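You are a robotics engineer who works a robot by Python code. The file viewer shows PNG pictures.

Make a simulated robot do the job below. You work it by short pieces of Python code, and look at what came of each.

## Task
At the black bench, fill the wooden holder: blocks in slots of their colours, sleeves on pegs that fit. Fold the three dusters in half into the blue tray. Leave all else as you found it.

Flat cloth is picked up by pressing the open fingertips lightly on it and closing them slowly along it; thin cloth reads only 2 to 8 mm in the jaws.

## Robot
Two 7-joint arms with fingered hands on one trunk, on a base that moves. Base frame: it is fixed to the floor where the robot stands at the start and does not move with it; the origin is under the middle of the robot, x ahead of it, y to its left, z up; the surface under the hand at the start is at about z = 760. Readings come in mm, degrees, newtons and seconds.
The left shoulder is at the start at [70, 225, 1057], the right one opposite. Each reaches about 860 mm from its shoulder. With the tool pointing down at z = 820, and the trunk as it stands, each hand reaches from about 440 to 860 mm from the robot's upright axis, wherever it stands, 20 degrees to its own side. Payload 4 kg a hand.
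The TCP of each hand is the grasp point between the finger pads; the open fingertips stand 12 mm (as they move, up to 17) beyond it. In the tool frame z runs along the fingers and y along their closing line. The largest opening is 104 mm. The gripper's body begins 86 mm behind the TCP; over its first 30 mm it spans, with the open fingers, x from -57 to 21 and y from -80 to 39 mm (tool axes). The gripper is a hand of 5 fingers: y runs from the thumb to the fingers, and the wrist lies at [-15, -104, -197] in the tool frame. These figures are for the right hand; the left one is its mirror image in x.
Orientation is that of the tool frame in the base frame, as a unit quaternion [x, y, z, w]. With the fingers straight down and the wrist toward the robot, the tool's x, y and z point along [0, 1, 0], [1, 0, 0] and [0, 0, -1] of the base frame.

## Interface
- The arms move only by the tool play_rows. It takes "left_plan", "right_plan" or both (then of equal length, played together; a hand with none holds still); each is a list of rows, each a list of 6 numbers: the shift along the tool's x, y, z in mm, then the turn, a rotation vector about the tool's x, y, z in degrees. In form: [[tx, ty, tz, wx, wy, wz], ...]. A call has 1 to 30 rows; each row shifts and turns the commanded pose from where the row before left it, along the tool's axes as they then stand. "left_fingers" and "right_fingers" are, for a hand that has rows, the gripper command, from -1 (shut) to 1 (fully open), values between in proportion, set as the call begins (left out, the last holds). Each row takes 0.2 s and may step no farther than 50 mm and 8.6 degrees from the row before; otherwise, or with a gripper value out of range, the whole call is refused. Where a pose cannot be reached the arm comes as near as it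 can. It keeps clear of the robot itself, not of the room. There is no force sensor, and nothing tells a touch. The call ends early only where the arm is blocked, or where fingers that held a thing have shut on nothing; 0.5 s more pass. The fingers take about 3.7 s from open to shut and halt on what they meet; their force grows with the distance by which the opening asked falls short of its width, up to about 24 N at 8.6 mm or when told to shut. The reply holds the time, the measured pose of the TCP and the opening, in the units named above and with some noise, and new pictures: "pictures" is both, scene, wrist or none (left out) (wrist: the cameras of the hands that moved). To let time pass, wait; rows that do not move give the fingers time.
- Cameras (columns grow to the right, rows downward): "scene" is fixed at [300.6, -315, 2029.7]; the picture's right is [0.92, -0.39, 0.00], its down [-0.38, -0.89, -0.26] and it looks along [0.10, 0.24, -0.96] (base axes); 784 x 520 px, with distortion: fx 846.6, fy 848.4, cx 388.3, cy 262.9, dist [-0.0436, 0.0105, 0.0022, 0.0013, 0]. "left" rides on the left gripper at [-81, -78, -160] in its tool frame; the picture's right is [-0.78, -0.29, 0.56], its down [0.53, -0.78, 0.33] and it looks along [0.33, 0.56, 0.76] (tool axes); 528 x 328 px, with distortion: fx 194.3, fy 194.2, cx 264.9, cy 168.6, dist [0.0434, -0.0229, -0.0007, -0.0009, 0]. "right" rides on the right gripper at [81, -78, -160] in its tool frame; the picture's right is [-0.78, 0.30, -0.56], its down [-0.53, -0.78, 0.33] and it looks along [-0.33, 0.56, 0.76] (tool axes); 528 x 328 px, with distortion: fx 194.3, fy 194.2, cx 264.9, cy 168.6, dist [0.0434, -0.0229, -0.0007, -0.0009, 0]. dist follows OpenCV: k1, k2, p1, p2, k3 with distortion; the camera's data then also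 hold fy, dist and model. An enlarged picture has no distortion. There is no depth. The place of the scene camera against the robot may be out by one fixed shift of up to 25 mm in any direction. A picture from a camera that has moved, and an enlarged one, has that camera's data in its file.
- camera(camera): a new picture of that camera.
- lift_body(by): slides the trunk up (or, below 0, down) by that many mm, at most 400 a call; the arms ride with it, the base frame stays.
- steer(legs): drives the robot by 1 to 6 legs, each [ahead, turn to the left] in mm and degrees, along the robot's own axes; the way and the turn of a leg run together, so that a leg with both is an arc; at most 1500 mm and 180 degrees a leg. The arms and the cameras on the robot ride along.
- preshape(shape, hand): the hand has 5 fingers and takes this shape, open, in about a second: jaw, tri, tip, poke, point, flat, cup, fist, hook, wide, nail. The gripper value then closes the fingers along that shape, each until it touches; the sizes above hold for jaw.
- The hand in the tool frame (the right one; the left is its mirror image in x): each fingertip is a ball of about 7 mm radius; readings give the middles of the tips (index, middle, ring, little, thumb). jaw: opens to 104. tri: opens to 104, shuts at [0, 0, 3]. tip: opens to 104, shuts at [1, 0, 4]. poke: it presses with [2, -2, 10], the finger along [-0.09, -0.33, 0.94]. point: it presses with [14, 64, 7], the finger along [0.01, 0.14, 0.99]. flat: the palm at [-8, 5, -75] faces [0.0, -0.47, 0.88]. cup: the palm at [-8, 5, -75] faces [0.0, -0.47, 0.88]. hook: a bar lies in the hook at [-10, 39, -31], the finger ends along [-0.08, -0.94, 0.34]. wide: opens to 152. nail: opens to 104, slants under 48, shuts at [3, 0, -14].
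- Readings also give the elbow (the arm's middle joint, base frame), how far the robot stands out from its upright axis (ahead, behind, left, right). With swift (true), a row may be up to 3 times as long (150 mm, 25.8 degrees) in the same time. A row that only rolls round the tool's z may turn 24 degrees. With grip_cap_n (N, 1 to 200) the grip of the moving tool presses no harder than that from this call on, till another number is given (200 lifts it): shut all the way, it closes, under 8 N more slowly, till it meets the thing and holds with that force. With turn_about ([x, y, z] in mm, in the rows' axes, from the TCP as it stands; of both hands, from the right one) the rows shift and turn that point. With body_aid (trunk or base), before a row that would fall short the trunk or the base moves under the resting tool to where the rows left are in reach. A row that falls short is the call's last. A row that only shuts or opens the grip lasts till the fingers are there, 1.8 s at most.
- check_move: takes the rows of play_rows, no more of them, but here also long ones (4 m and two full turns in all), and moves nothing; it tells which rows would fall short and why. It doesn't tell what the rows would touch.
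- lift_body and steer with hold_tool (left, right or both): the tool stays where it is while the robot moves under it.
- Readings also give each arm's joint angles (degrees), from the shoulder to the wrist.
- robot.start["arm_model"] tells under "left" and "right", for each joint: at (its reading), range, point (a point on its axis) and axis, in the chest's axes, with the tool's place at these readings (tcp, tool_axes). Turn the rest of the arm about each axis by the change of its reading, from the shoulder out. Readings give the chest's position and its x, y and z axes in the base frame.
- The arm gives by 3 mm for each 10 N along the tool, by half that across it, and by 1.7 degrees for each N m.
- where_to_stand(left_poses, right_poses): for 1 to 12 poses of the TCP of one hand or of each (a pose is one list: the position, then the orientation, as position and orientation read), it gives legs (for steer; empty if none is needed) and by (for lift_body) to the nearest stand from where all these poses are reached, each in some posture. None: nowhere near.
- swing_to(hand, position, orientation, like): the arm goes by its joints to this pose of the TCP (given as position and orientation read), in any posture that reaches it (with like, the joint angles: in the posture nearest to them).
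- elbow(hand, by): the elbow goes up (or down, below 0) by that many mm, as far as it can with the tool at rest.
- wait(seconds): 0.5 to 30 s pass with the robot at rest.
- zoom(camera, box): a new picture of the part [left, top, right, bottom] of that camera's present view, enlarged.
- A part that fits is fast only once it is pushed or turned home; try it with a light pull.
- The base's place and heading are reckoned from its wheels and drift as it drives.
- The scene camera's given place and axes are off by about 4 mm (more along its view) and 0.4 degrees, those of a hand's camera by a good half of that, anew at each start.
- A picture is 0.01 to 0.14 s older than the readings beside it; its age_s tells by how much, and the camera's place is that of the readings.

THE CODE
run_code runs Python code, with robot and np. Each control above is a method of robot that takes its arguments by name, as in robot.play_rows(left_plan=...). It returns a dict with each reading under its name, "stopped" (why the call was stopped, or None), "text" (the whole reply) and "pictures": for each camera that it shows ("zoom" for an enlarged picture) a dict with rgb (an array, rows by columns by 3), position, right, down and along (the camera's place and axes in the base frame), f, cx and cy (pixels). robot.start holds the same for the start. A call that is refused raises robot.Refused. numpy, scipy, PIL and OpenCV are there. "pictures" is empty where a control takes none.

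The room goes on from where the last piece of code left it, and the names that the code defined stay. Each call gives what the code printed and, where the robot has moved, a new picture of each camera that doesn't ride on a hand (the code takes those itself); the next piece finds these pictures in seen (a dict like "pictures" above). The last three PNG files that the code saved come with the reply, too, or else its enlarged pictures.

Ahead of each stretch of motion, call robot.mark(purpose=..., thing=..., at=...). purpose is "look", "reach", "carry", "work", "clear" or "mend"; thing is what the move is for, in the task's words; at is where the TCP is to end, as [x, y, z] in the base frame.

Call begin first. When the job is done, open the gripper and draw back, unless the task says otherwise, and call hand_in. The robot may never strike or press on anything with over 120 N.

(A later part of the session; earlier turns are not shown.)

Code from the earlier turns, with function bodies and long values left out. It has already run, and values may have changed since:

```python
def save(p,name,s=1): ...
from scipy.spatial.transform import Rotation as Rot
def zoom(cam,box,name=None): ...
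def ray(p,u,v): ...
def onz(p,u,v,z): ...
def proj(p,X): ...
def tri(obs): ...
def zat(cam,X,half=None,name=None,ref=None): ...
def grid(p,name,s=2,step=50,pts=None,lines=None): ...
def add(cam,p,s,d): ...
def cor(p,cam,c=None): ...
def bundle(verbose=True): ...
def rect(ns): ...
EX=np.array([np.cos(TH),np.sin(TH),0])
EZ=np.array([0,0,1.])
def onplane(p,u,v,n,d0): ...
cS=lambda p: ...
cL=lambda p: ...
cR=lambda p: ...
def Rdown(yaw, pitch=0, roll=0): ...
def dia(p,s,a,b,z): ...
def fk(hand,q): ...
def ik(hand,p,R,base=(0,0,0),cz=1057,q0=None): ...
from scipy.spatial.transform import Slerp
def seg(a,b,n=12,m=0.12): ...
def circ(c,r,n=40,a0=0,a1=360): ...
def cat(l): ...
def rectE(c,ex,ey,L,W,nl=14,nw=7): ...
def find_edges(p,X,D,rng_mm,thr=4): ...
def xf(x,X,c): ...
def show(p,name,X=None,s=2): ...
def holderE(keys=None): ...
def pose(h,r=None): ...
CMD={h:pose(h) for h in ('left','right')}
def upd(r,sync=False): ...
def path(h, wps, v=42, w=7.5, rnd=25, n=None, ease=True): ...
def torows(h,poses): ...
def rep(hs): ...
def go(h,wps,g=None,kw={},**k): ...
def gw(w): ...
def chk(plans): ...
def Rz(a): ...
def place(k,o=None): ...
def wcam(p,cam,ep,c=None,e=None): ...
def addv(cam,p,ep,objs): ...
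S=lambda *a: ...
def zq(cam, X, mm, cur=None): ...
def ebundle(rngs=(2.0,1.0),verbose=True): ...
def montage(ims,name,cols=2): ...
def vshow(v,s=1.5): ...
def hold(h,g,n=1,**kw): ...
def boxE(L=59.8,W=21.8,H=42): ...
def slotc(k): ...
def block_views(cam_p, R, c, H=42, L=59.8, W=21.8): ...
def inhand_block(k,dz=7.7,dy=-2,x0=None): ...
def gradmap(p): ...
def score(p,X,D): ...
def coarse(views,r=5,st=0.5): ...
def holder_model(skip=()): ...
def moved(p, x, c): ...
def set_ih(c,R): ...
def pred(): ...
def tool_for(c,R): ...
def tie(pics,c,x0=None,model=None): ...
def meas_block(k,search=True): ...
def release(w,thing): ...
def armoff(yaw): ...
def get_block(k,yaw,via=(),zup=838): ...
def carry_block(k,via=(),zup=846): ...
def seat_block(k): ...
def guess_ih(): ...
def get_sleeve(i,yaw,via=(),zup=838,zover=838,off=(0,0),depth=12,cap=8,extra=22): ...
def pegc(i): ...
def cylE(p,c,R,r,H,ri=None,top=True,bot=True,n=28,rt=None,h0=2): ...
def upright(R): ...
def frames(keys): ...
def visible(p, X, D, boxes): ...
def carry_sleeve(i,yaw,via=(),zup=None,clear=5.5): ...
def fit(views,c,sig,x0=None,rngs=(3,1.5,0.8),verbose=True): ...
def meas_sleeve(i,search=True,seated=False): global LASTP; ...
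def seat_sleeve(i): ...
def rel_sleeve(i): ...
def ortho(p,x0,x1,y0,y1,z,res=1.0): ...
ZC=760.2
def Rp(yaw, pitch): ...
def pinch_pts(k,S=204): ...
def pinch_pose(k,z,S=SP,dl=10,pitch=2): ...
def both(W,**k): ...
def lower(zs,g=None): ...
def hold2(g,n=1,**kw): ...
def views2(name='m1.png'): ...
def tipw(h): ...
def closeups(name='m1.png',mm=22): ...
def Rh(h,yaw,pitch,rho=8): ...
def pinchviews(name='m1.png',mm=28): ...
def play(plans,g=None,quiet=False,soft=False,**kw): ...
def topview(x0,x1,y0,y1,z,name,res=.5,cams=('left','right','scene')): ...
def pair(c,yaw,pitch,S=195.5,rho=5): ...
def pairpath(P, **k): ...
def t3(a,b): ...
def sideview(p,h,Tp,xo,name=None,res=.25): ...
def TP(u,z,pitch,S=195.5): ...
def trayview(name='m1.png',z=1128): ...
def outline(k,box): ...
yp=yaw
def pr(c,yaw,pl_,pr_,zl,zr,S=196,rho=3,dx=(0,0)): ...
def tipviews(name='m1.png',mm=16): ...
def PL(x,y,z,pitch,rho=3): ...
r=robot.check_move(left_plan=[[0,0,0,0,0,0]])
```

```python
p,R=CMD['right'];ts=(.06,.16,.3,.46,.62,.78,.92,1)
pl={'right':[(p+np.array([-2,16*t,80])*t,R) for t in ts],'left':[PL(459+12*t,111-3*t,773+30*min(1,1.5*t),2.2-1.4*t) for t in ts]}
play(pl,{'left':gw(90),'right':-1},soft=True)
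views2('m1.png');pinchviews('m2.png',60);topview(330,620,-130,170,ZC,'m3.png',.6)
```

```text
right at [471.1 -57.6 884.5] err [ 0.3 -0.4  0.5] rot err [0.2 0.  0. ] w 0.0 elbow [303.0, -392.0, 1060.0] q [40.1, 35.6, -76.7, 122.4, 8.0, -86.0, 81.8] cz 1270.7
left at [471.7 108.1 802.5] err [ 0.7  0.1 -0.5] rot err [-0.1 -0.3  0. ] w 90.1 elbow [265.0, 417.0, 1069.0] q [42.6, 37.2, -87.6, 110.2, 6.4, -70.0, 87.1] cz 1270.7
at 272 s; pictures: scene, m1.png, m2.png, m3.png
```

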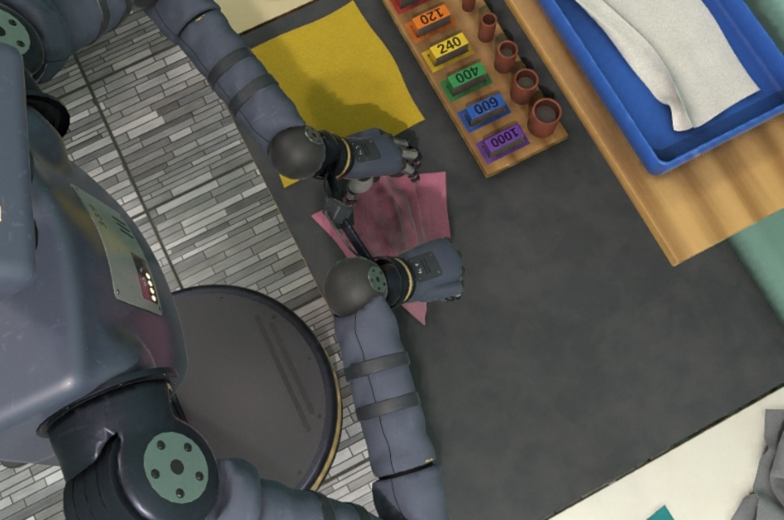

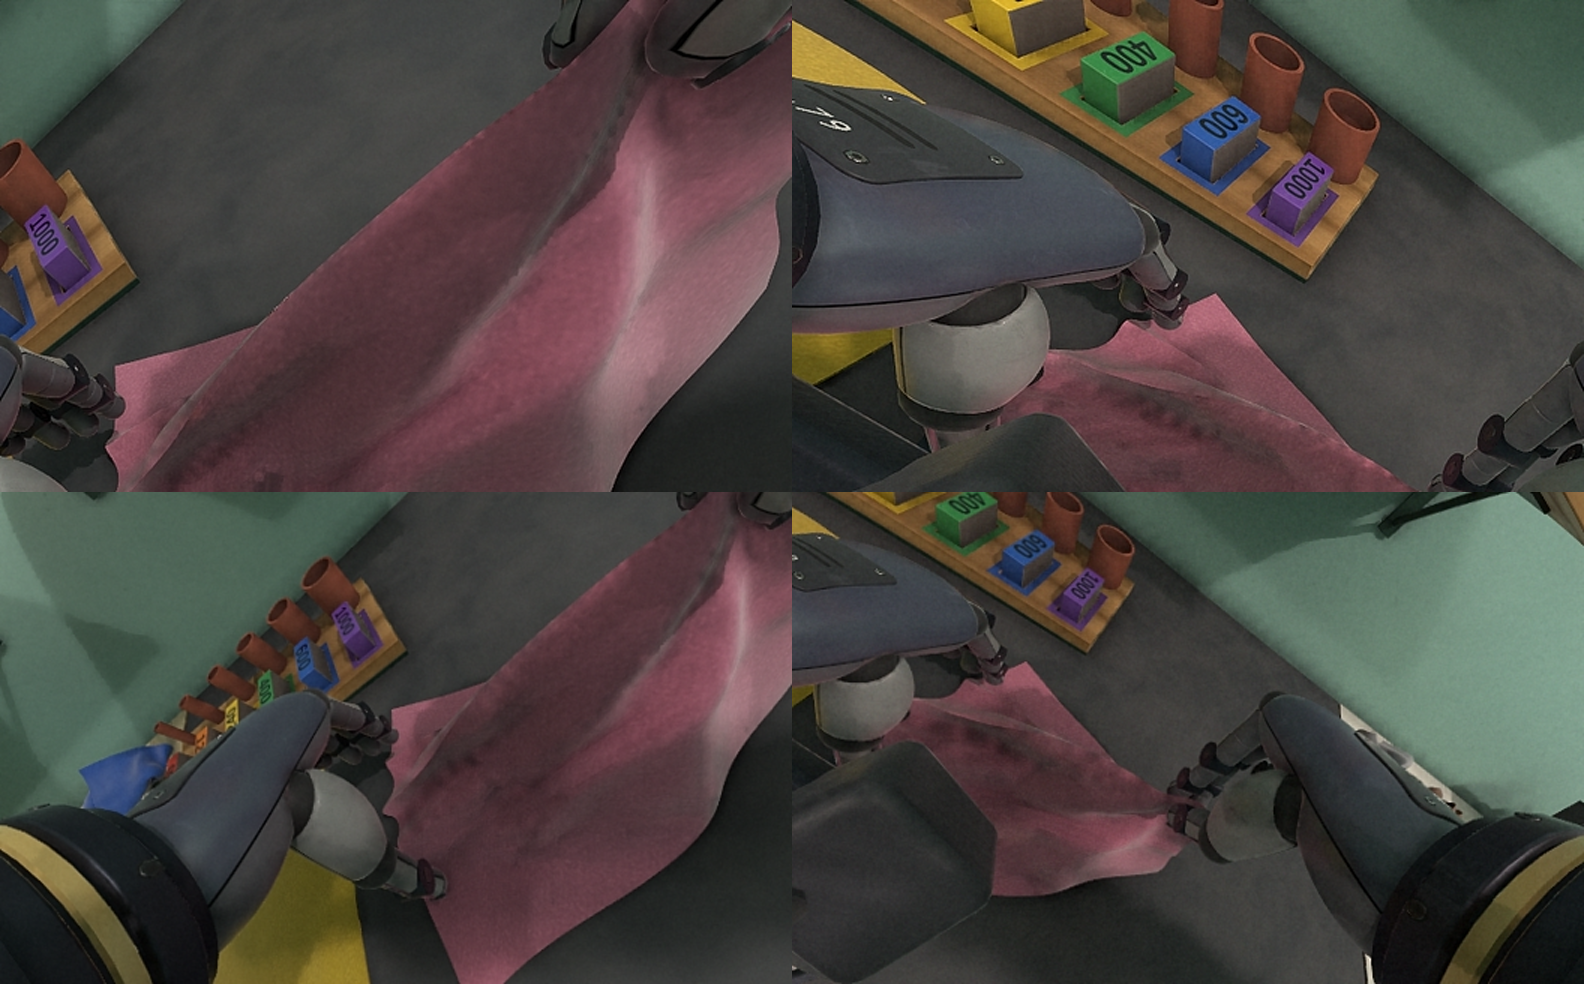

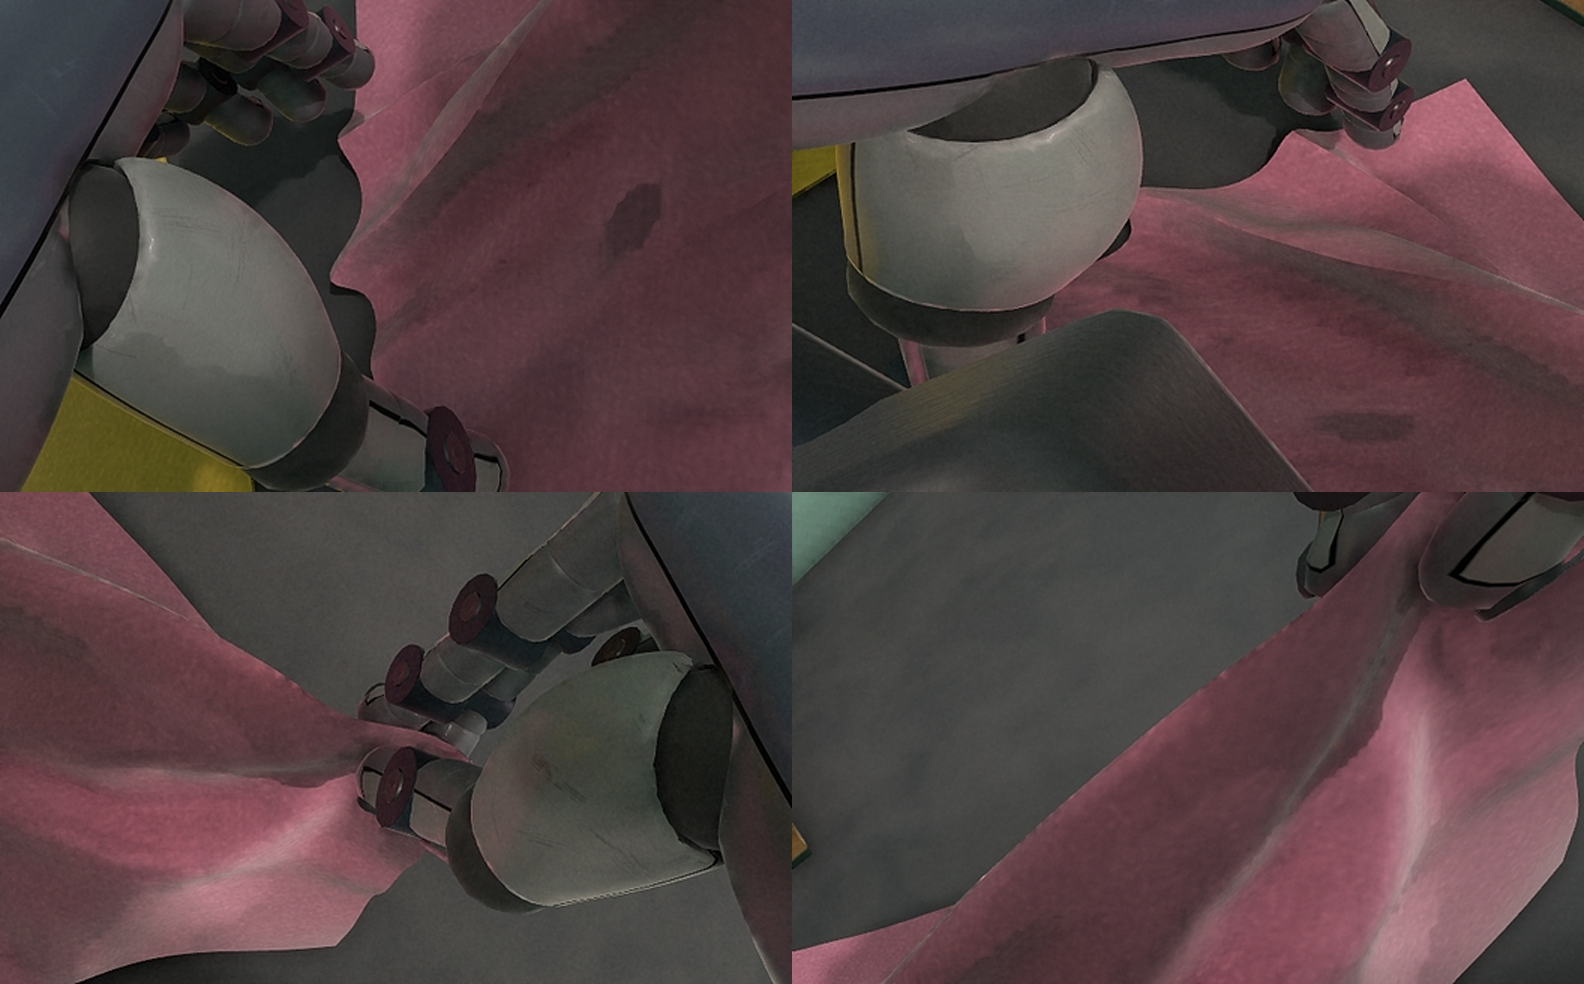

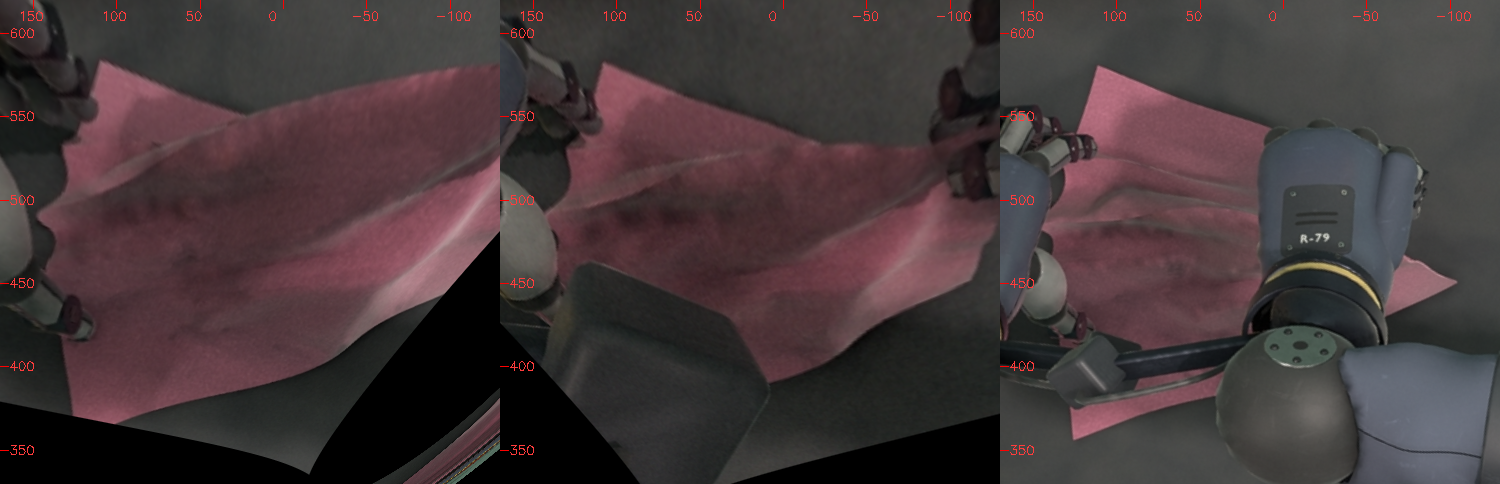

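```python
robot.mark(purpose='reach',thing='pink duster',at=[476,102,771])
play({'left':[PL(472+4*t,108-6*t,803-14*t,.8) for t in(.15,.3,.45,.6,.75,.9,1)]},gw(50),soft=True)
play({'left':[PL(476.5,102,z,.9) for z in(783,777,773,771.3)]},gw(56),soft=True)
print(tipw('left').round(1))
robot.camera(camera='left')
pinchviews('m2.png',45);topview(330,620,-130,170,ZC,'m3.png',.6)
```

```text
left at [476.6 102.3 788.4] err [ 0.6  0.3 -0.6] rot err [-0.1 -0.3  0. ] w 49.2 elbow [266.0, 408.0, 1062.0] q [41.7, 35.3, -87.7, 106.9, 5.4, -68.5, 87.2] cz 1270.7
left at [477.4 102.2 772.8] err [0.9 0.2 1.5] rot err [-0.1 -0.4  0. ] w 54.5 elbow [267.0, 404.0, 1059.0] q [41.5, 34.5, -89.2, 104.2, 4.1, -66.4, 88.8] cz 1270.4
[[513.   96.9 770.2]
 [511.7 114.3 769. ]
 [512.9 130.1 771.6]
 [513.9 146.5 783.1]
 [441.2 100.7 769. ]]
at 274 s; pictures: scene, m2.png, m3.png
```

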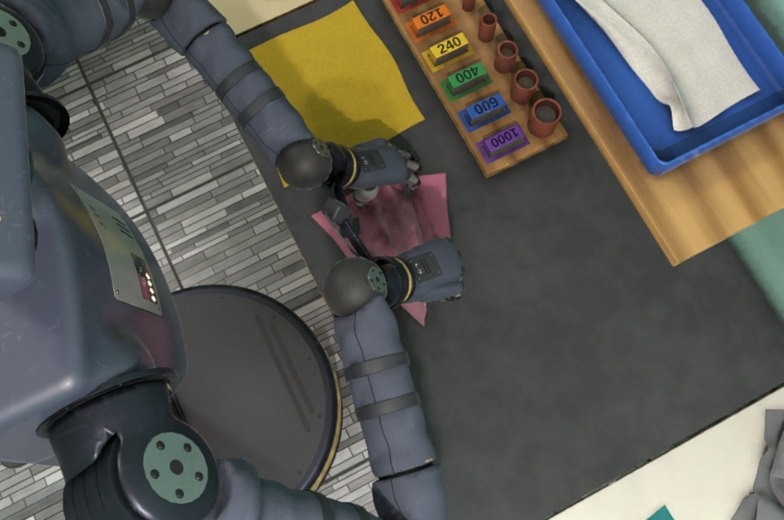

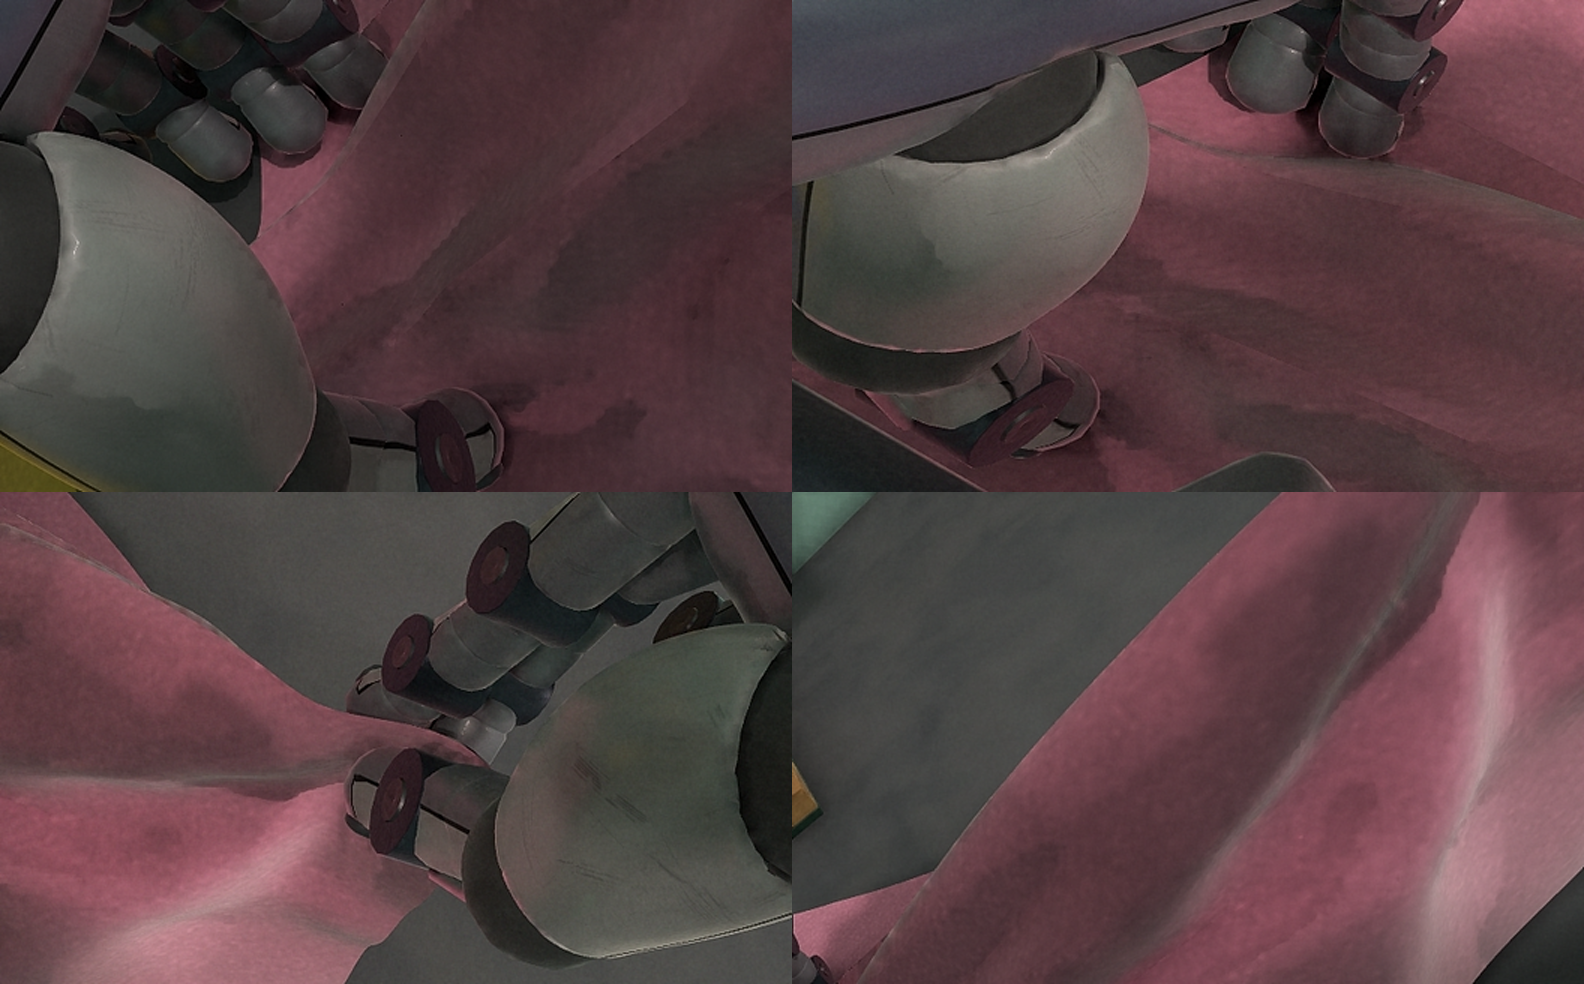

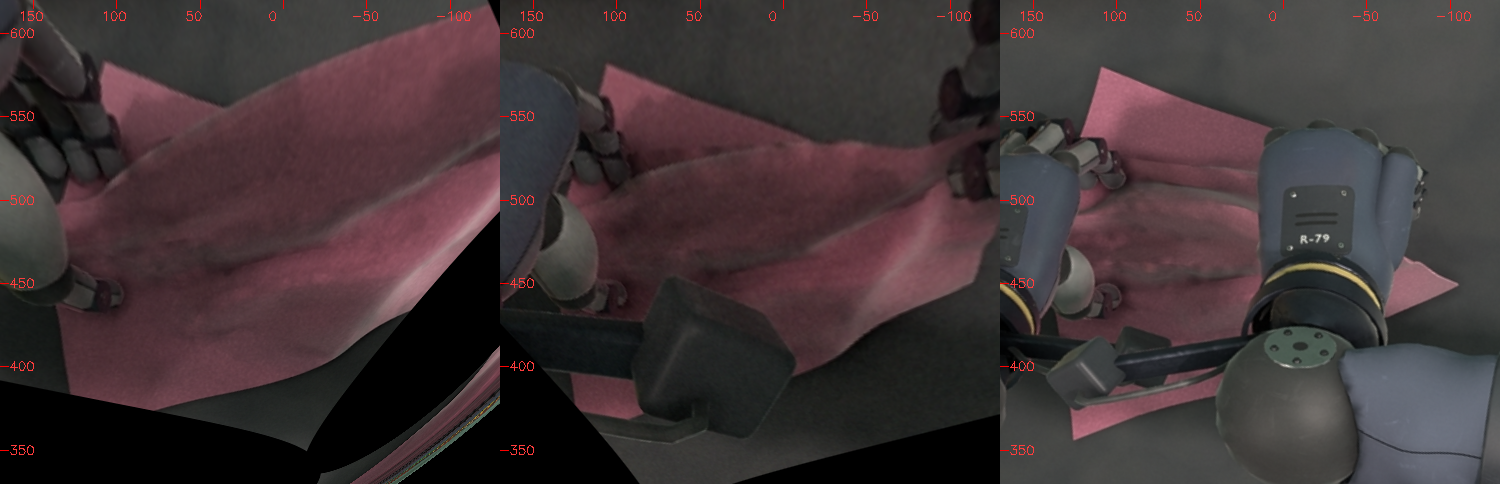

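```python
robot.mark(purpose='work',thing='pink duster',at=[484,102,772])
play({'left':[PL(476.5+8*t,102,771.6+.4*t,1.6) for t in(.1,.25,.4,.55,.7,.85,1,1,1)]},-1,soft=True)
print(tipw('left').round(1))
robot.camera(camera='left')
pinchviews('m2.png',40);topview(330,620,-130,170,ZC,'m3.png',.6)
```

```text
left at [486.8 102.  773.5] err [2.3 0.  1.5] rot err [-0.  -0.2 -0. ] w 14.4 elbow [270.0, 402.0, 1059.0] q [41.9, 34.0, -88.8, 103.0, 4.2, -65.8, 88.1] cz 1270.3
[[488.2  96.2 770.4]
 [491.1 113.3 767. ]
 [494.3 129.5 772.7]
 [490.2 145.7 783.7]
 [451.6 101.7 769.6]]
at 278 s; pictures: scene, m2.png, m3.png
```

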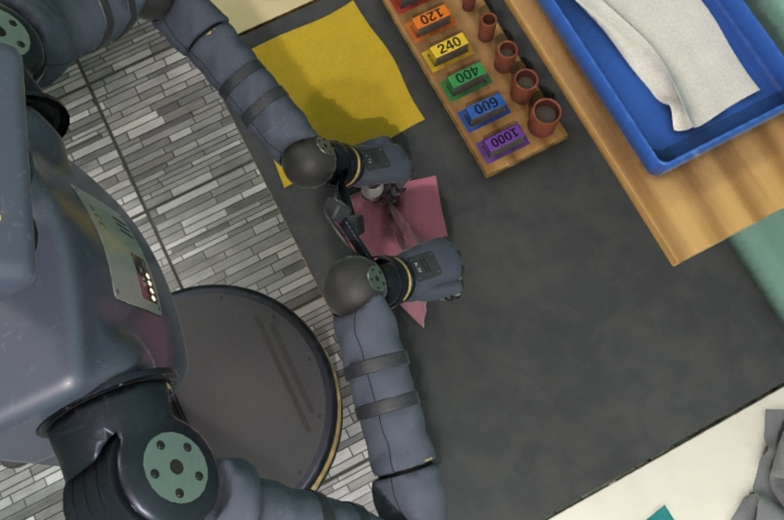

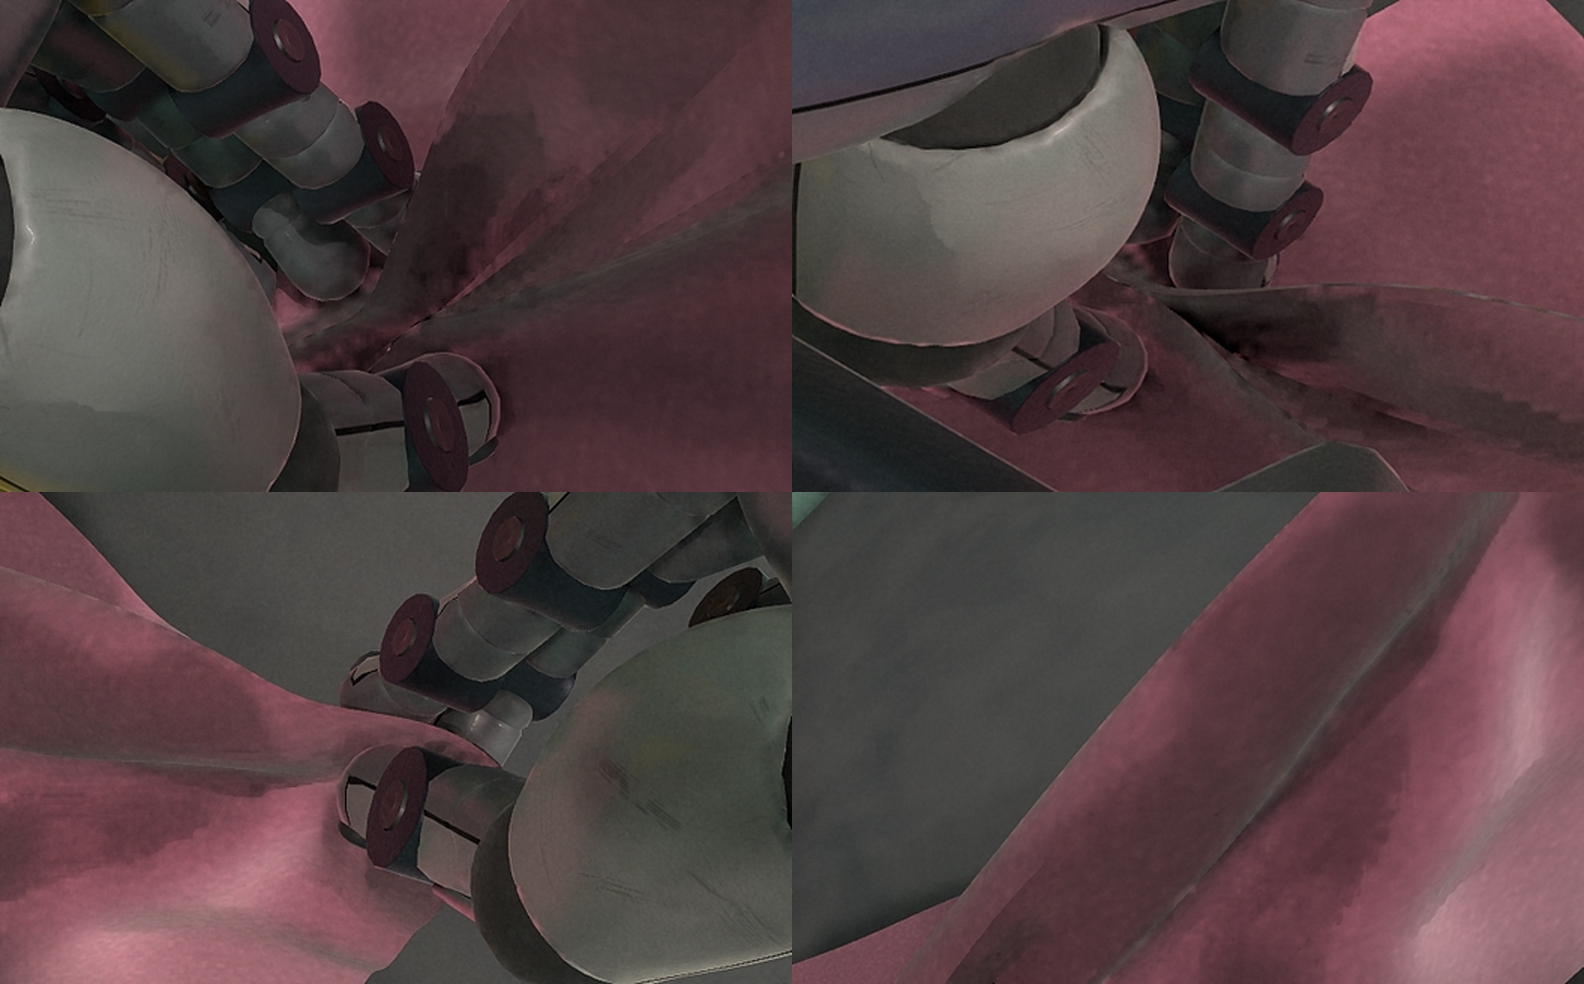

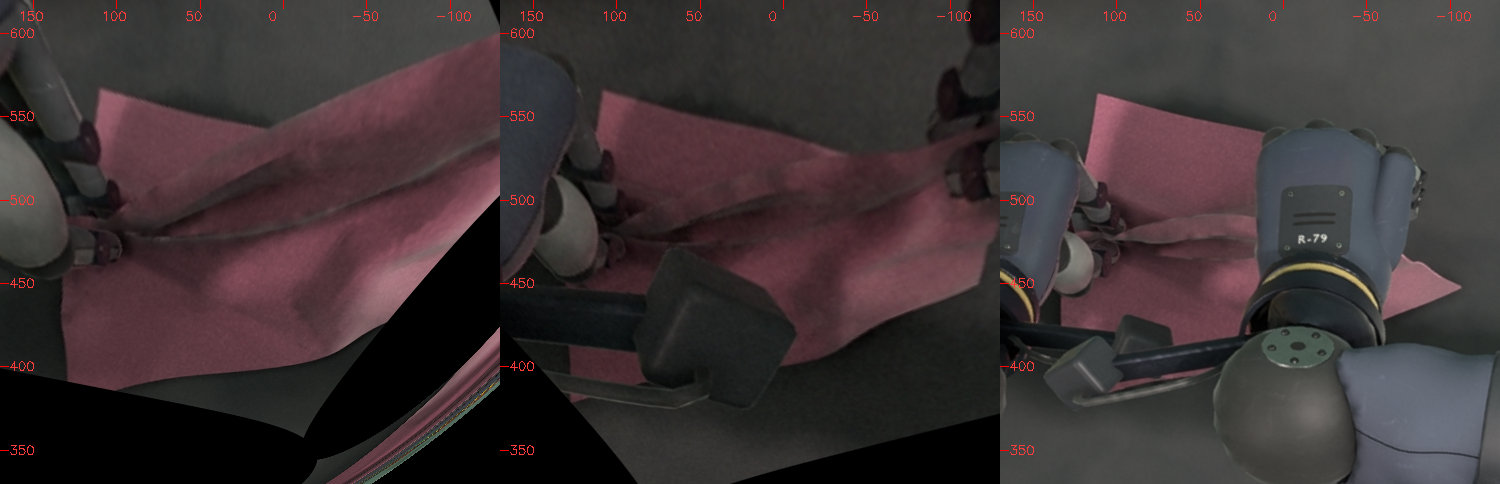

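```python
r=robot.check_move(left_plan=[[0,0,0,0,0,0]]);print(r['text'][:400])
ims=[];X=np.array([480,104,770.])
for c,mm in(('left',22),('right',25)): ims.append(show(zq(c,X,mm),None,None,1.6))
ims.append(show(zq('scene',X,45),None,None,1.08))
ims=[np.clip((i/255.)**.6*255,0,255).astype(np.uint8) for i in ims]
montage(ims,'m1.png')
```

```text
every row is in reach
left fingertips at the last pose, as now bent (base frame): [[483.0, 96.0, 769.0], [482.0, 112.0, 768.0], [484.0, 130.0, 770.0], [484.0, 146.0, 781.0], [468.0, 101.0, 769.0]]
at 278 s; pictures: scene, m1.png
```

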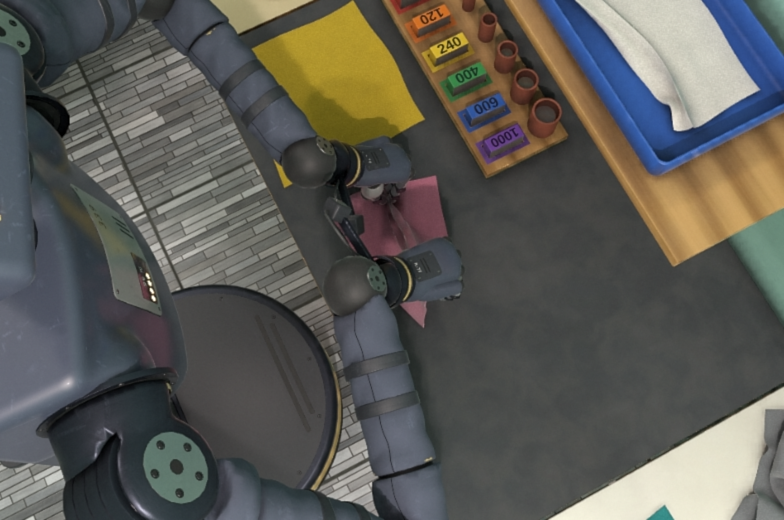

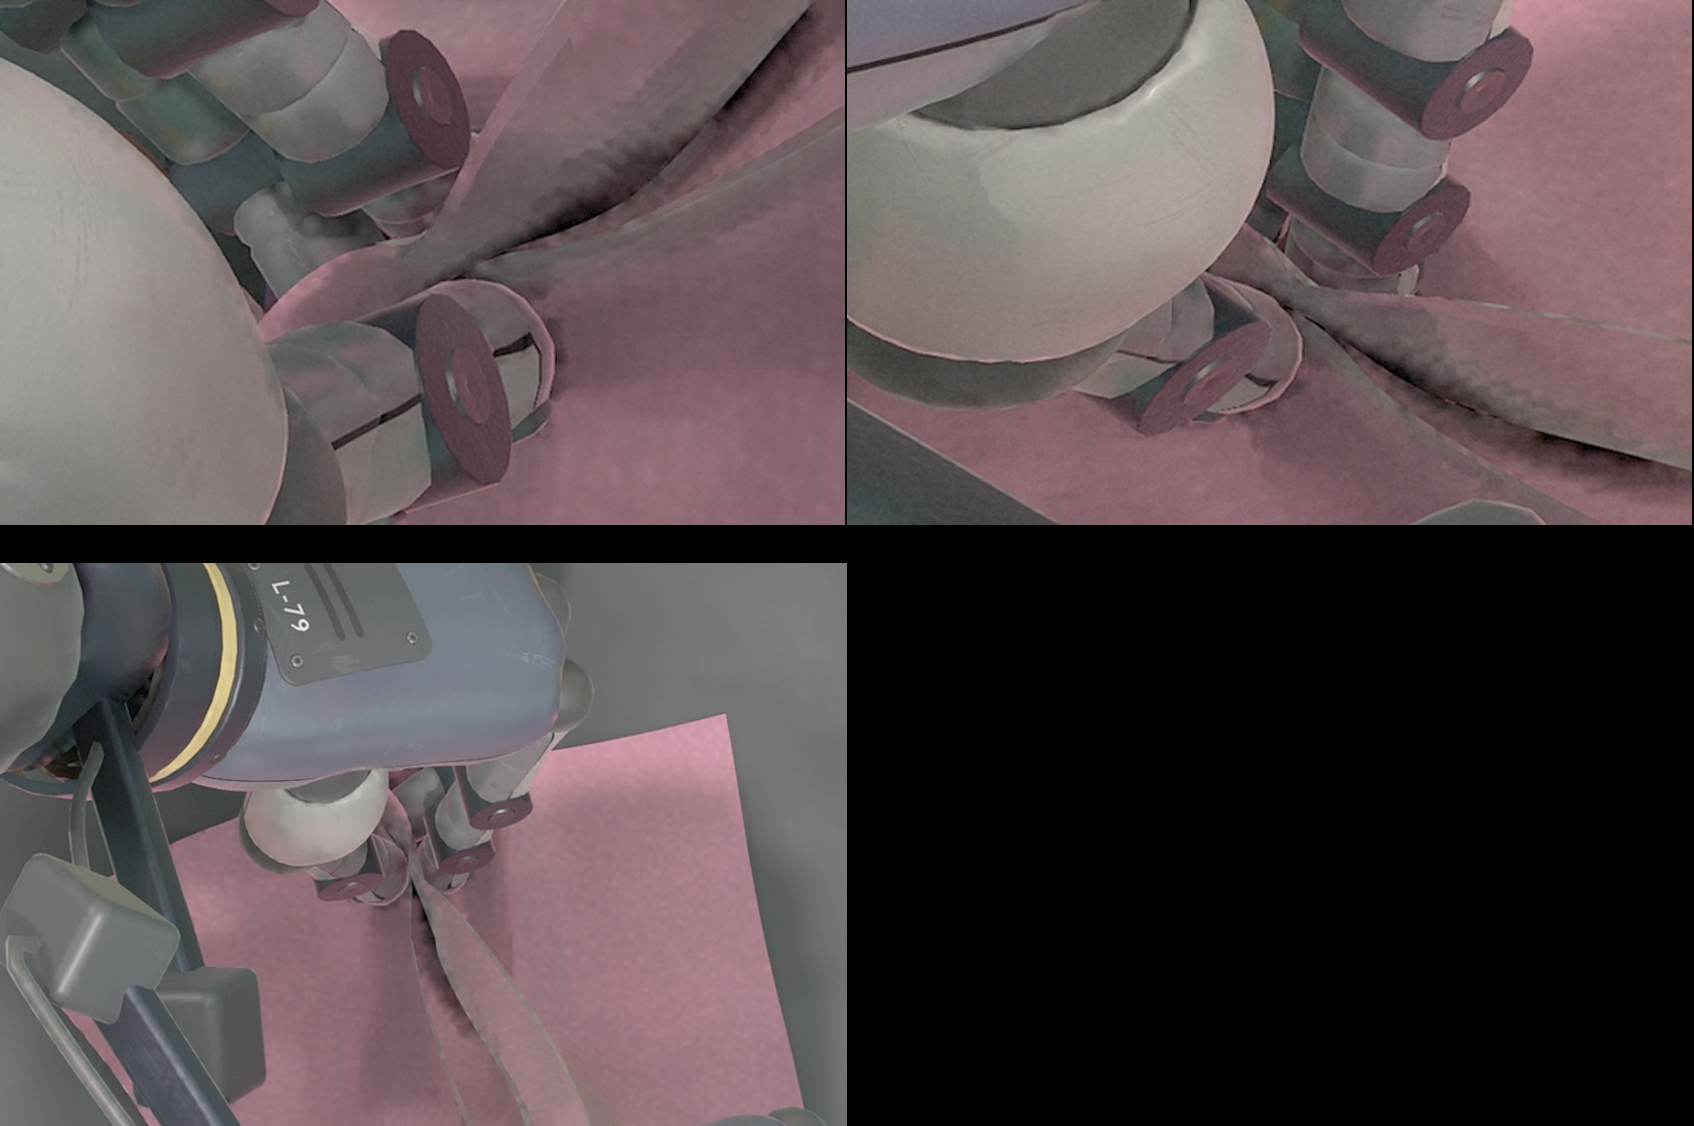

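```python
robot.mark(purpose='carry',thing='pink duster',at=[478,22,900])
L0,RL0=pose('left');R0,RR0=CMD['right'];L0=CMD['left'][0]
tgt=pair([478,22,900],yp,3,191,5)
pl={'left':[],'right':[]}
for t in(.03,.09,.18,.3,.44,.58,.72,.85,.95,1):
    zl=L0[2]+(900-L0[2])*t;zr=R0[2]+(900-R0[2])*t;d=194.5-3.5*t;dy=np.sqrt(d*d-(zr-zl)**2);dy0=np.sqrt(194.5**2-(R0[2]-L0[2])**2)
    dy+=((L0[1]-R0[1])-dy0)*(1-t);yc=22.2
    for h,P0,Ra,z,sg in(('left',L0,CMD['left'][1],zl,1),('right',R0,RR0,zr,-1)):
        x=P0[0]+(tgt[h][0][0]+2*sg-P0[0])*t
        pl[h].append((np.array([x,yc+sg*dy/2,z]),Slerp([0,1],Rot.from_matrix([Ra,tgt[h][1]]))(t).as_matrix()))
play(pl,soft=True)
robot.camera(camera='left')
views2('m1.png');pinchviews('m2.png',45)
```

```text
left at [477.6 118.7 899.5] err [ 0.   1.  -0.5] rot err [ 0.3 -0.   0.1] w 0.0 elbow [274.0, 444.0, 1108.0] q [49.8, 42.9, -82.9, 123.7, 15.3, -77.7, 84.3] cz 1270.4
right at [478.5 -73.2 900.9] err [0.1 0.1 0.9] rot err [-0.2 -0.2 -0.1] w 0.0 elbow [299.0, -411.0, 1072.0] q [40.8, 39.4, -74.1, 124.8, 11.1, -83.8, 81.0] cz 1270.4
at 281 s; pictures: scene, m1.png, m2.png
```

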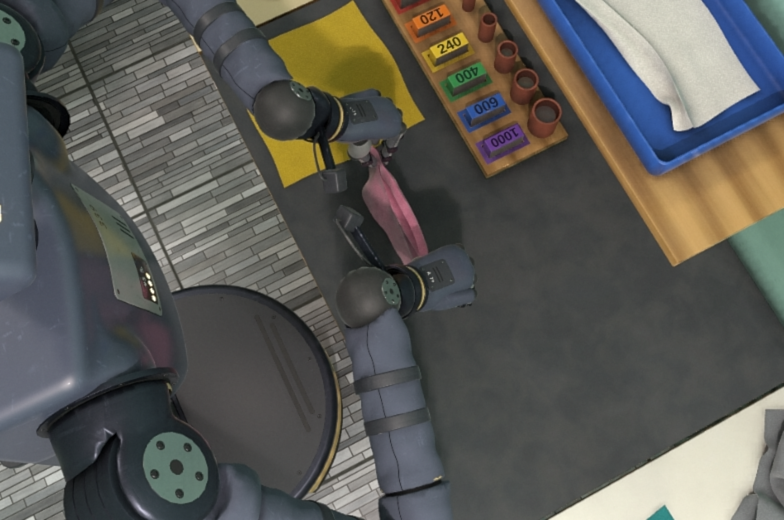

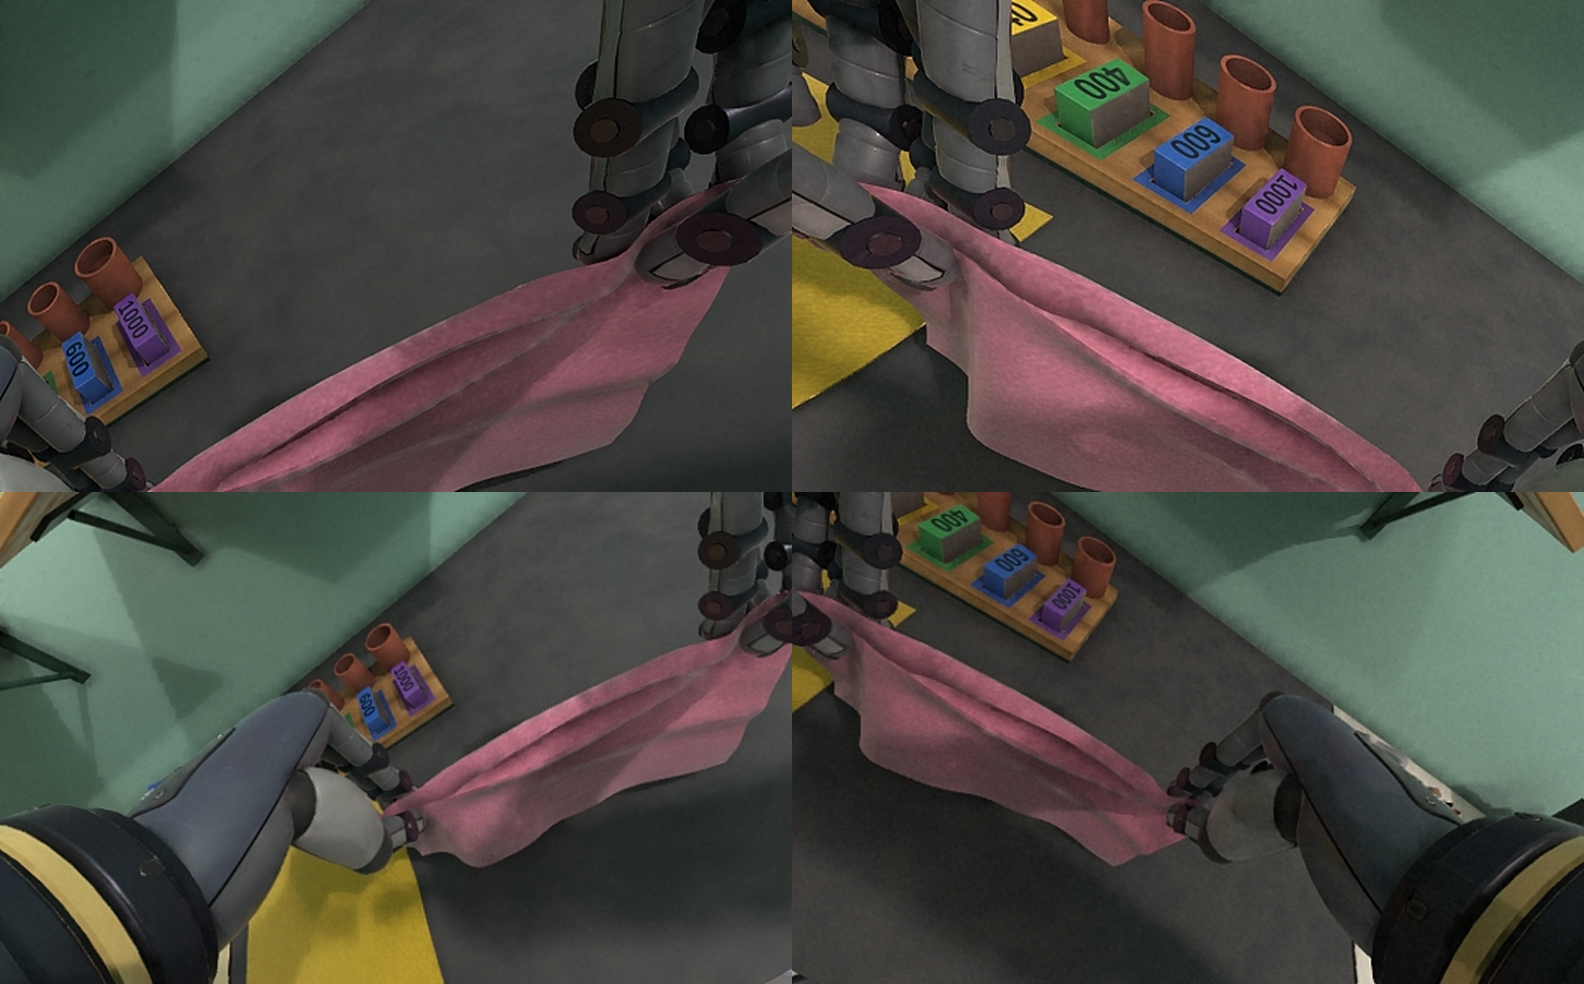

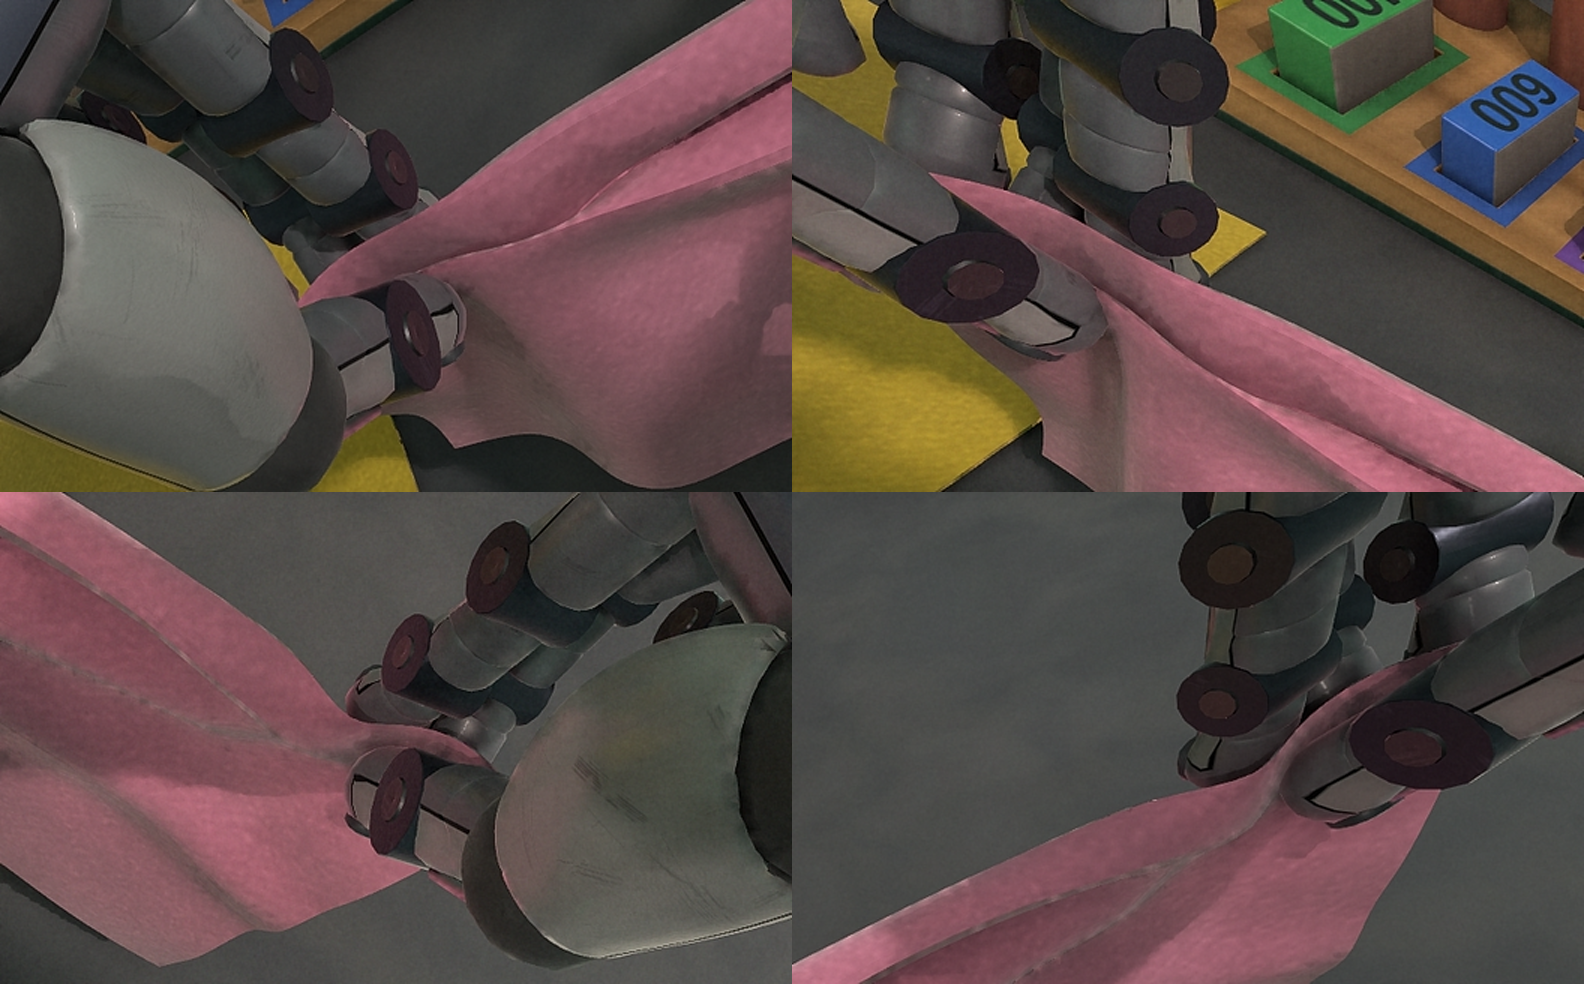

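```python
def off(q,dl=2,dr=-2,zl=0,zr=0):
    return {'left':(q['left'][0]+EX*dl+EZ*zl,q['left'][1]),'right':(q['right'][0]+EX*dr+EZ*zr,q['right'][1])}
robot.mark(purpose='carry',thing='pink duster',at=[780,44,1150])
pl=pairpath([(off(pair([520,28,1090],3,11,195,5)),None),(off(TP(590,1285,20,197)),None),(off(TP(640,1308,22,197)),25)],v=40,rnd=1.2)
chk(pl);play(pl,soft=True)
robot.camera(camera='left');robot.camera(camera='right')
views2('m1.png');trayview('m2.png')
```

```text
every row is in reach
left fingertips at the last pose, as now bent (base frame): [[632.0, 126.0, 1305.0], [631.0, 142.0, 1303.0], [631.0, 159.0, 1306.0], [627.0, 176.0, 1316.0], [618.0, 130.0, 1300.0]]
right fingertips at the last pose, as now bent (base frame): [[646.0, -59.0, 1307.0], [647.0, -75.0, 1305.0], [647.0, -93.0, 1307.0], [646.0, -110.0, 1317.0], [634.0, -66.0, 1302.0]]
left at [ 633.2  132.3 1308.3] err [0.3 0.4 0.3] rot err [ 0.2 -0.2  0.1] w 0.0 elbow [367.0, 400.0, 1290.0] q [91.7, 32.3, -58.8, 105.4, 45.4, -92.7, 61.2] cz 1270.4
right at [ 644.1  -66.  1309.1] err [ 0.1 -1.2  1.1] rot err [0.3 0.  0.1] w 0.0 elbow [417.0, -350.0, 1260.0] q [85.5, 27.7, -50.1, 104.5, 41.5, -95.2, 54.7] cz 1270.4
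at 285 s; pictures: scene, m1.png, m2.png
```

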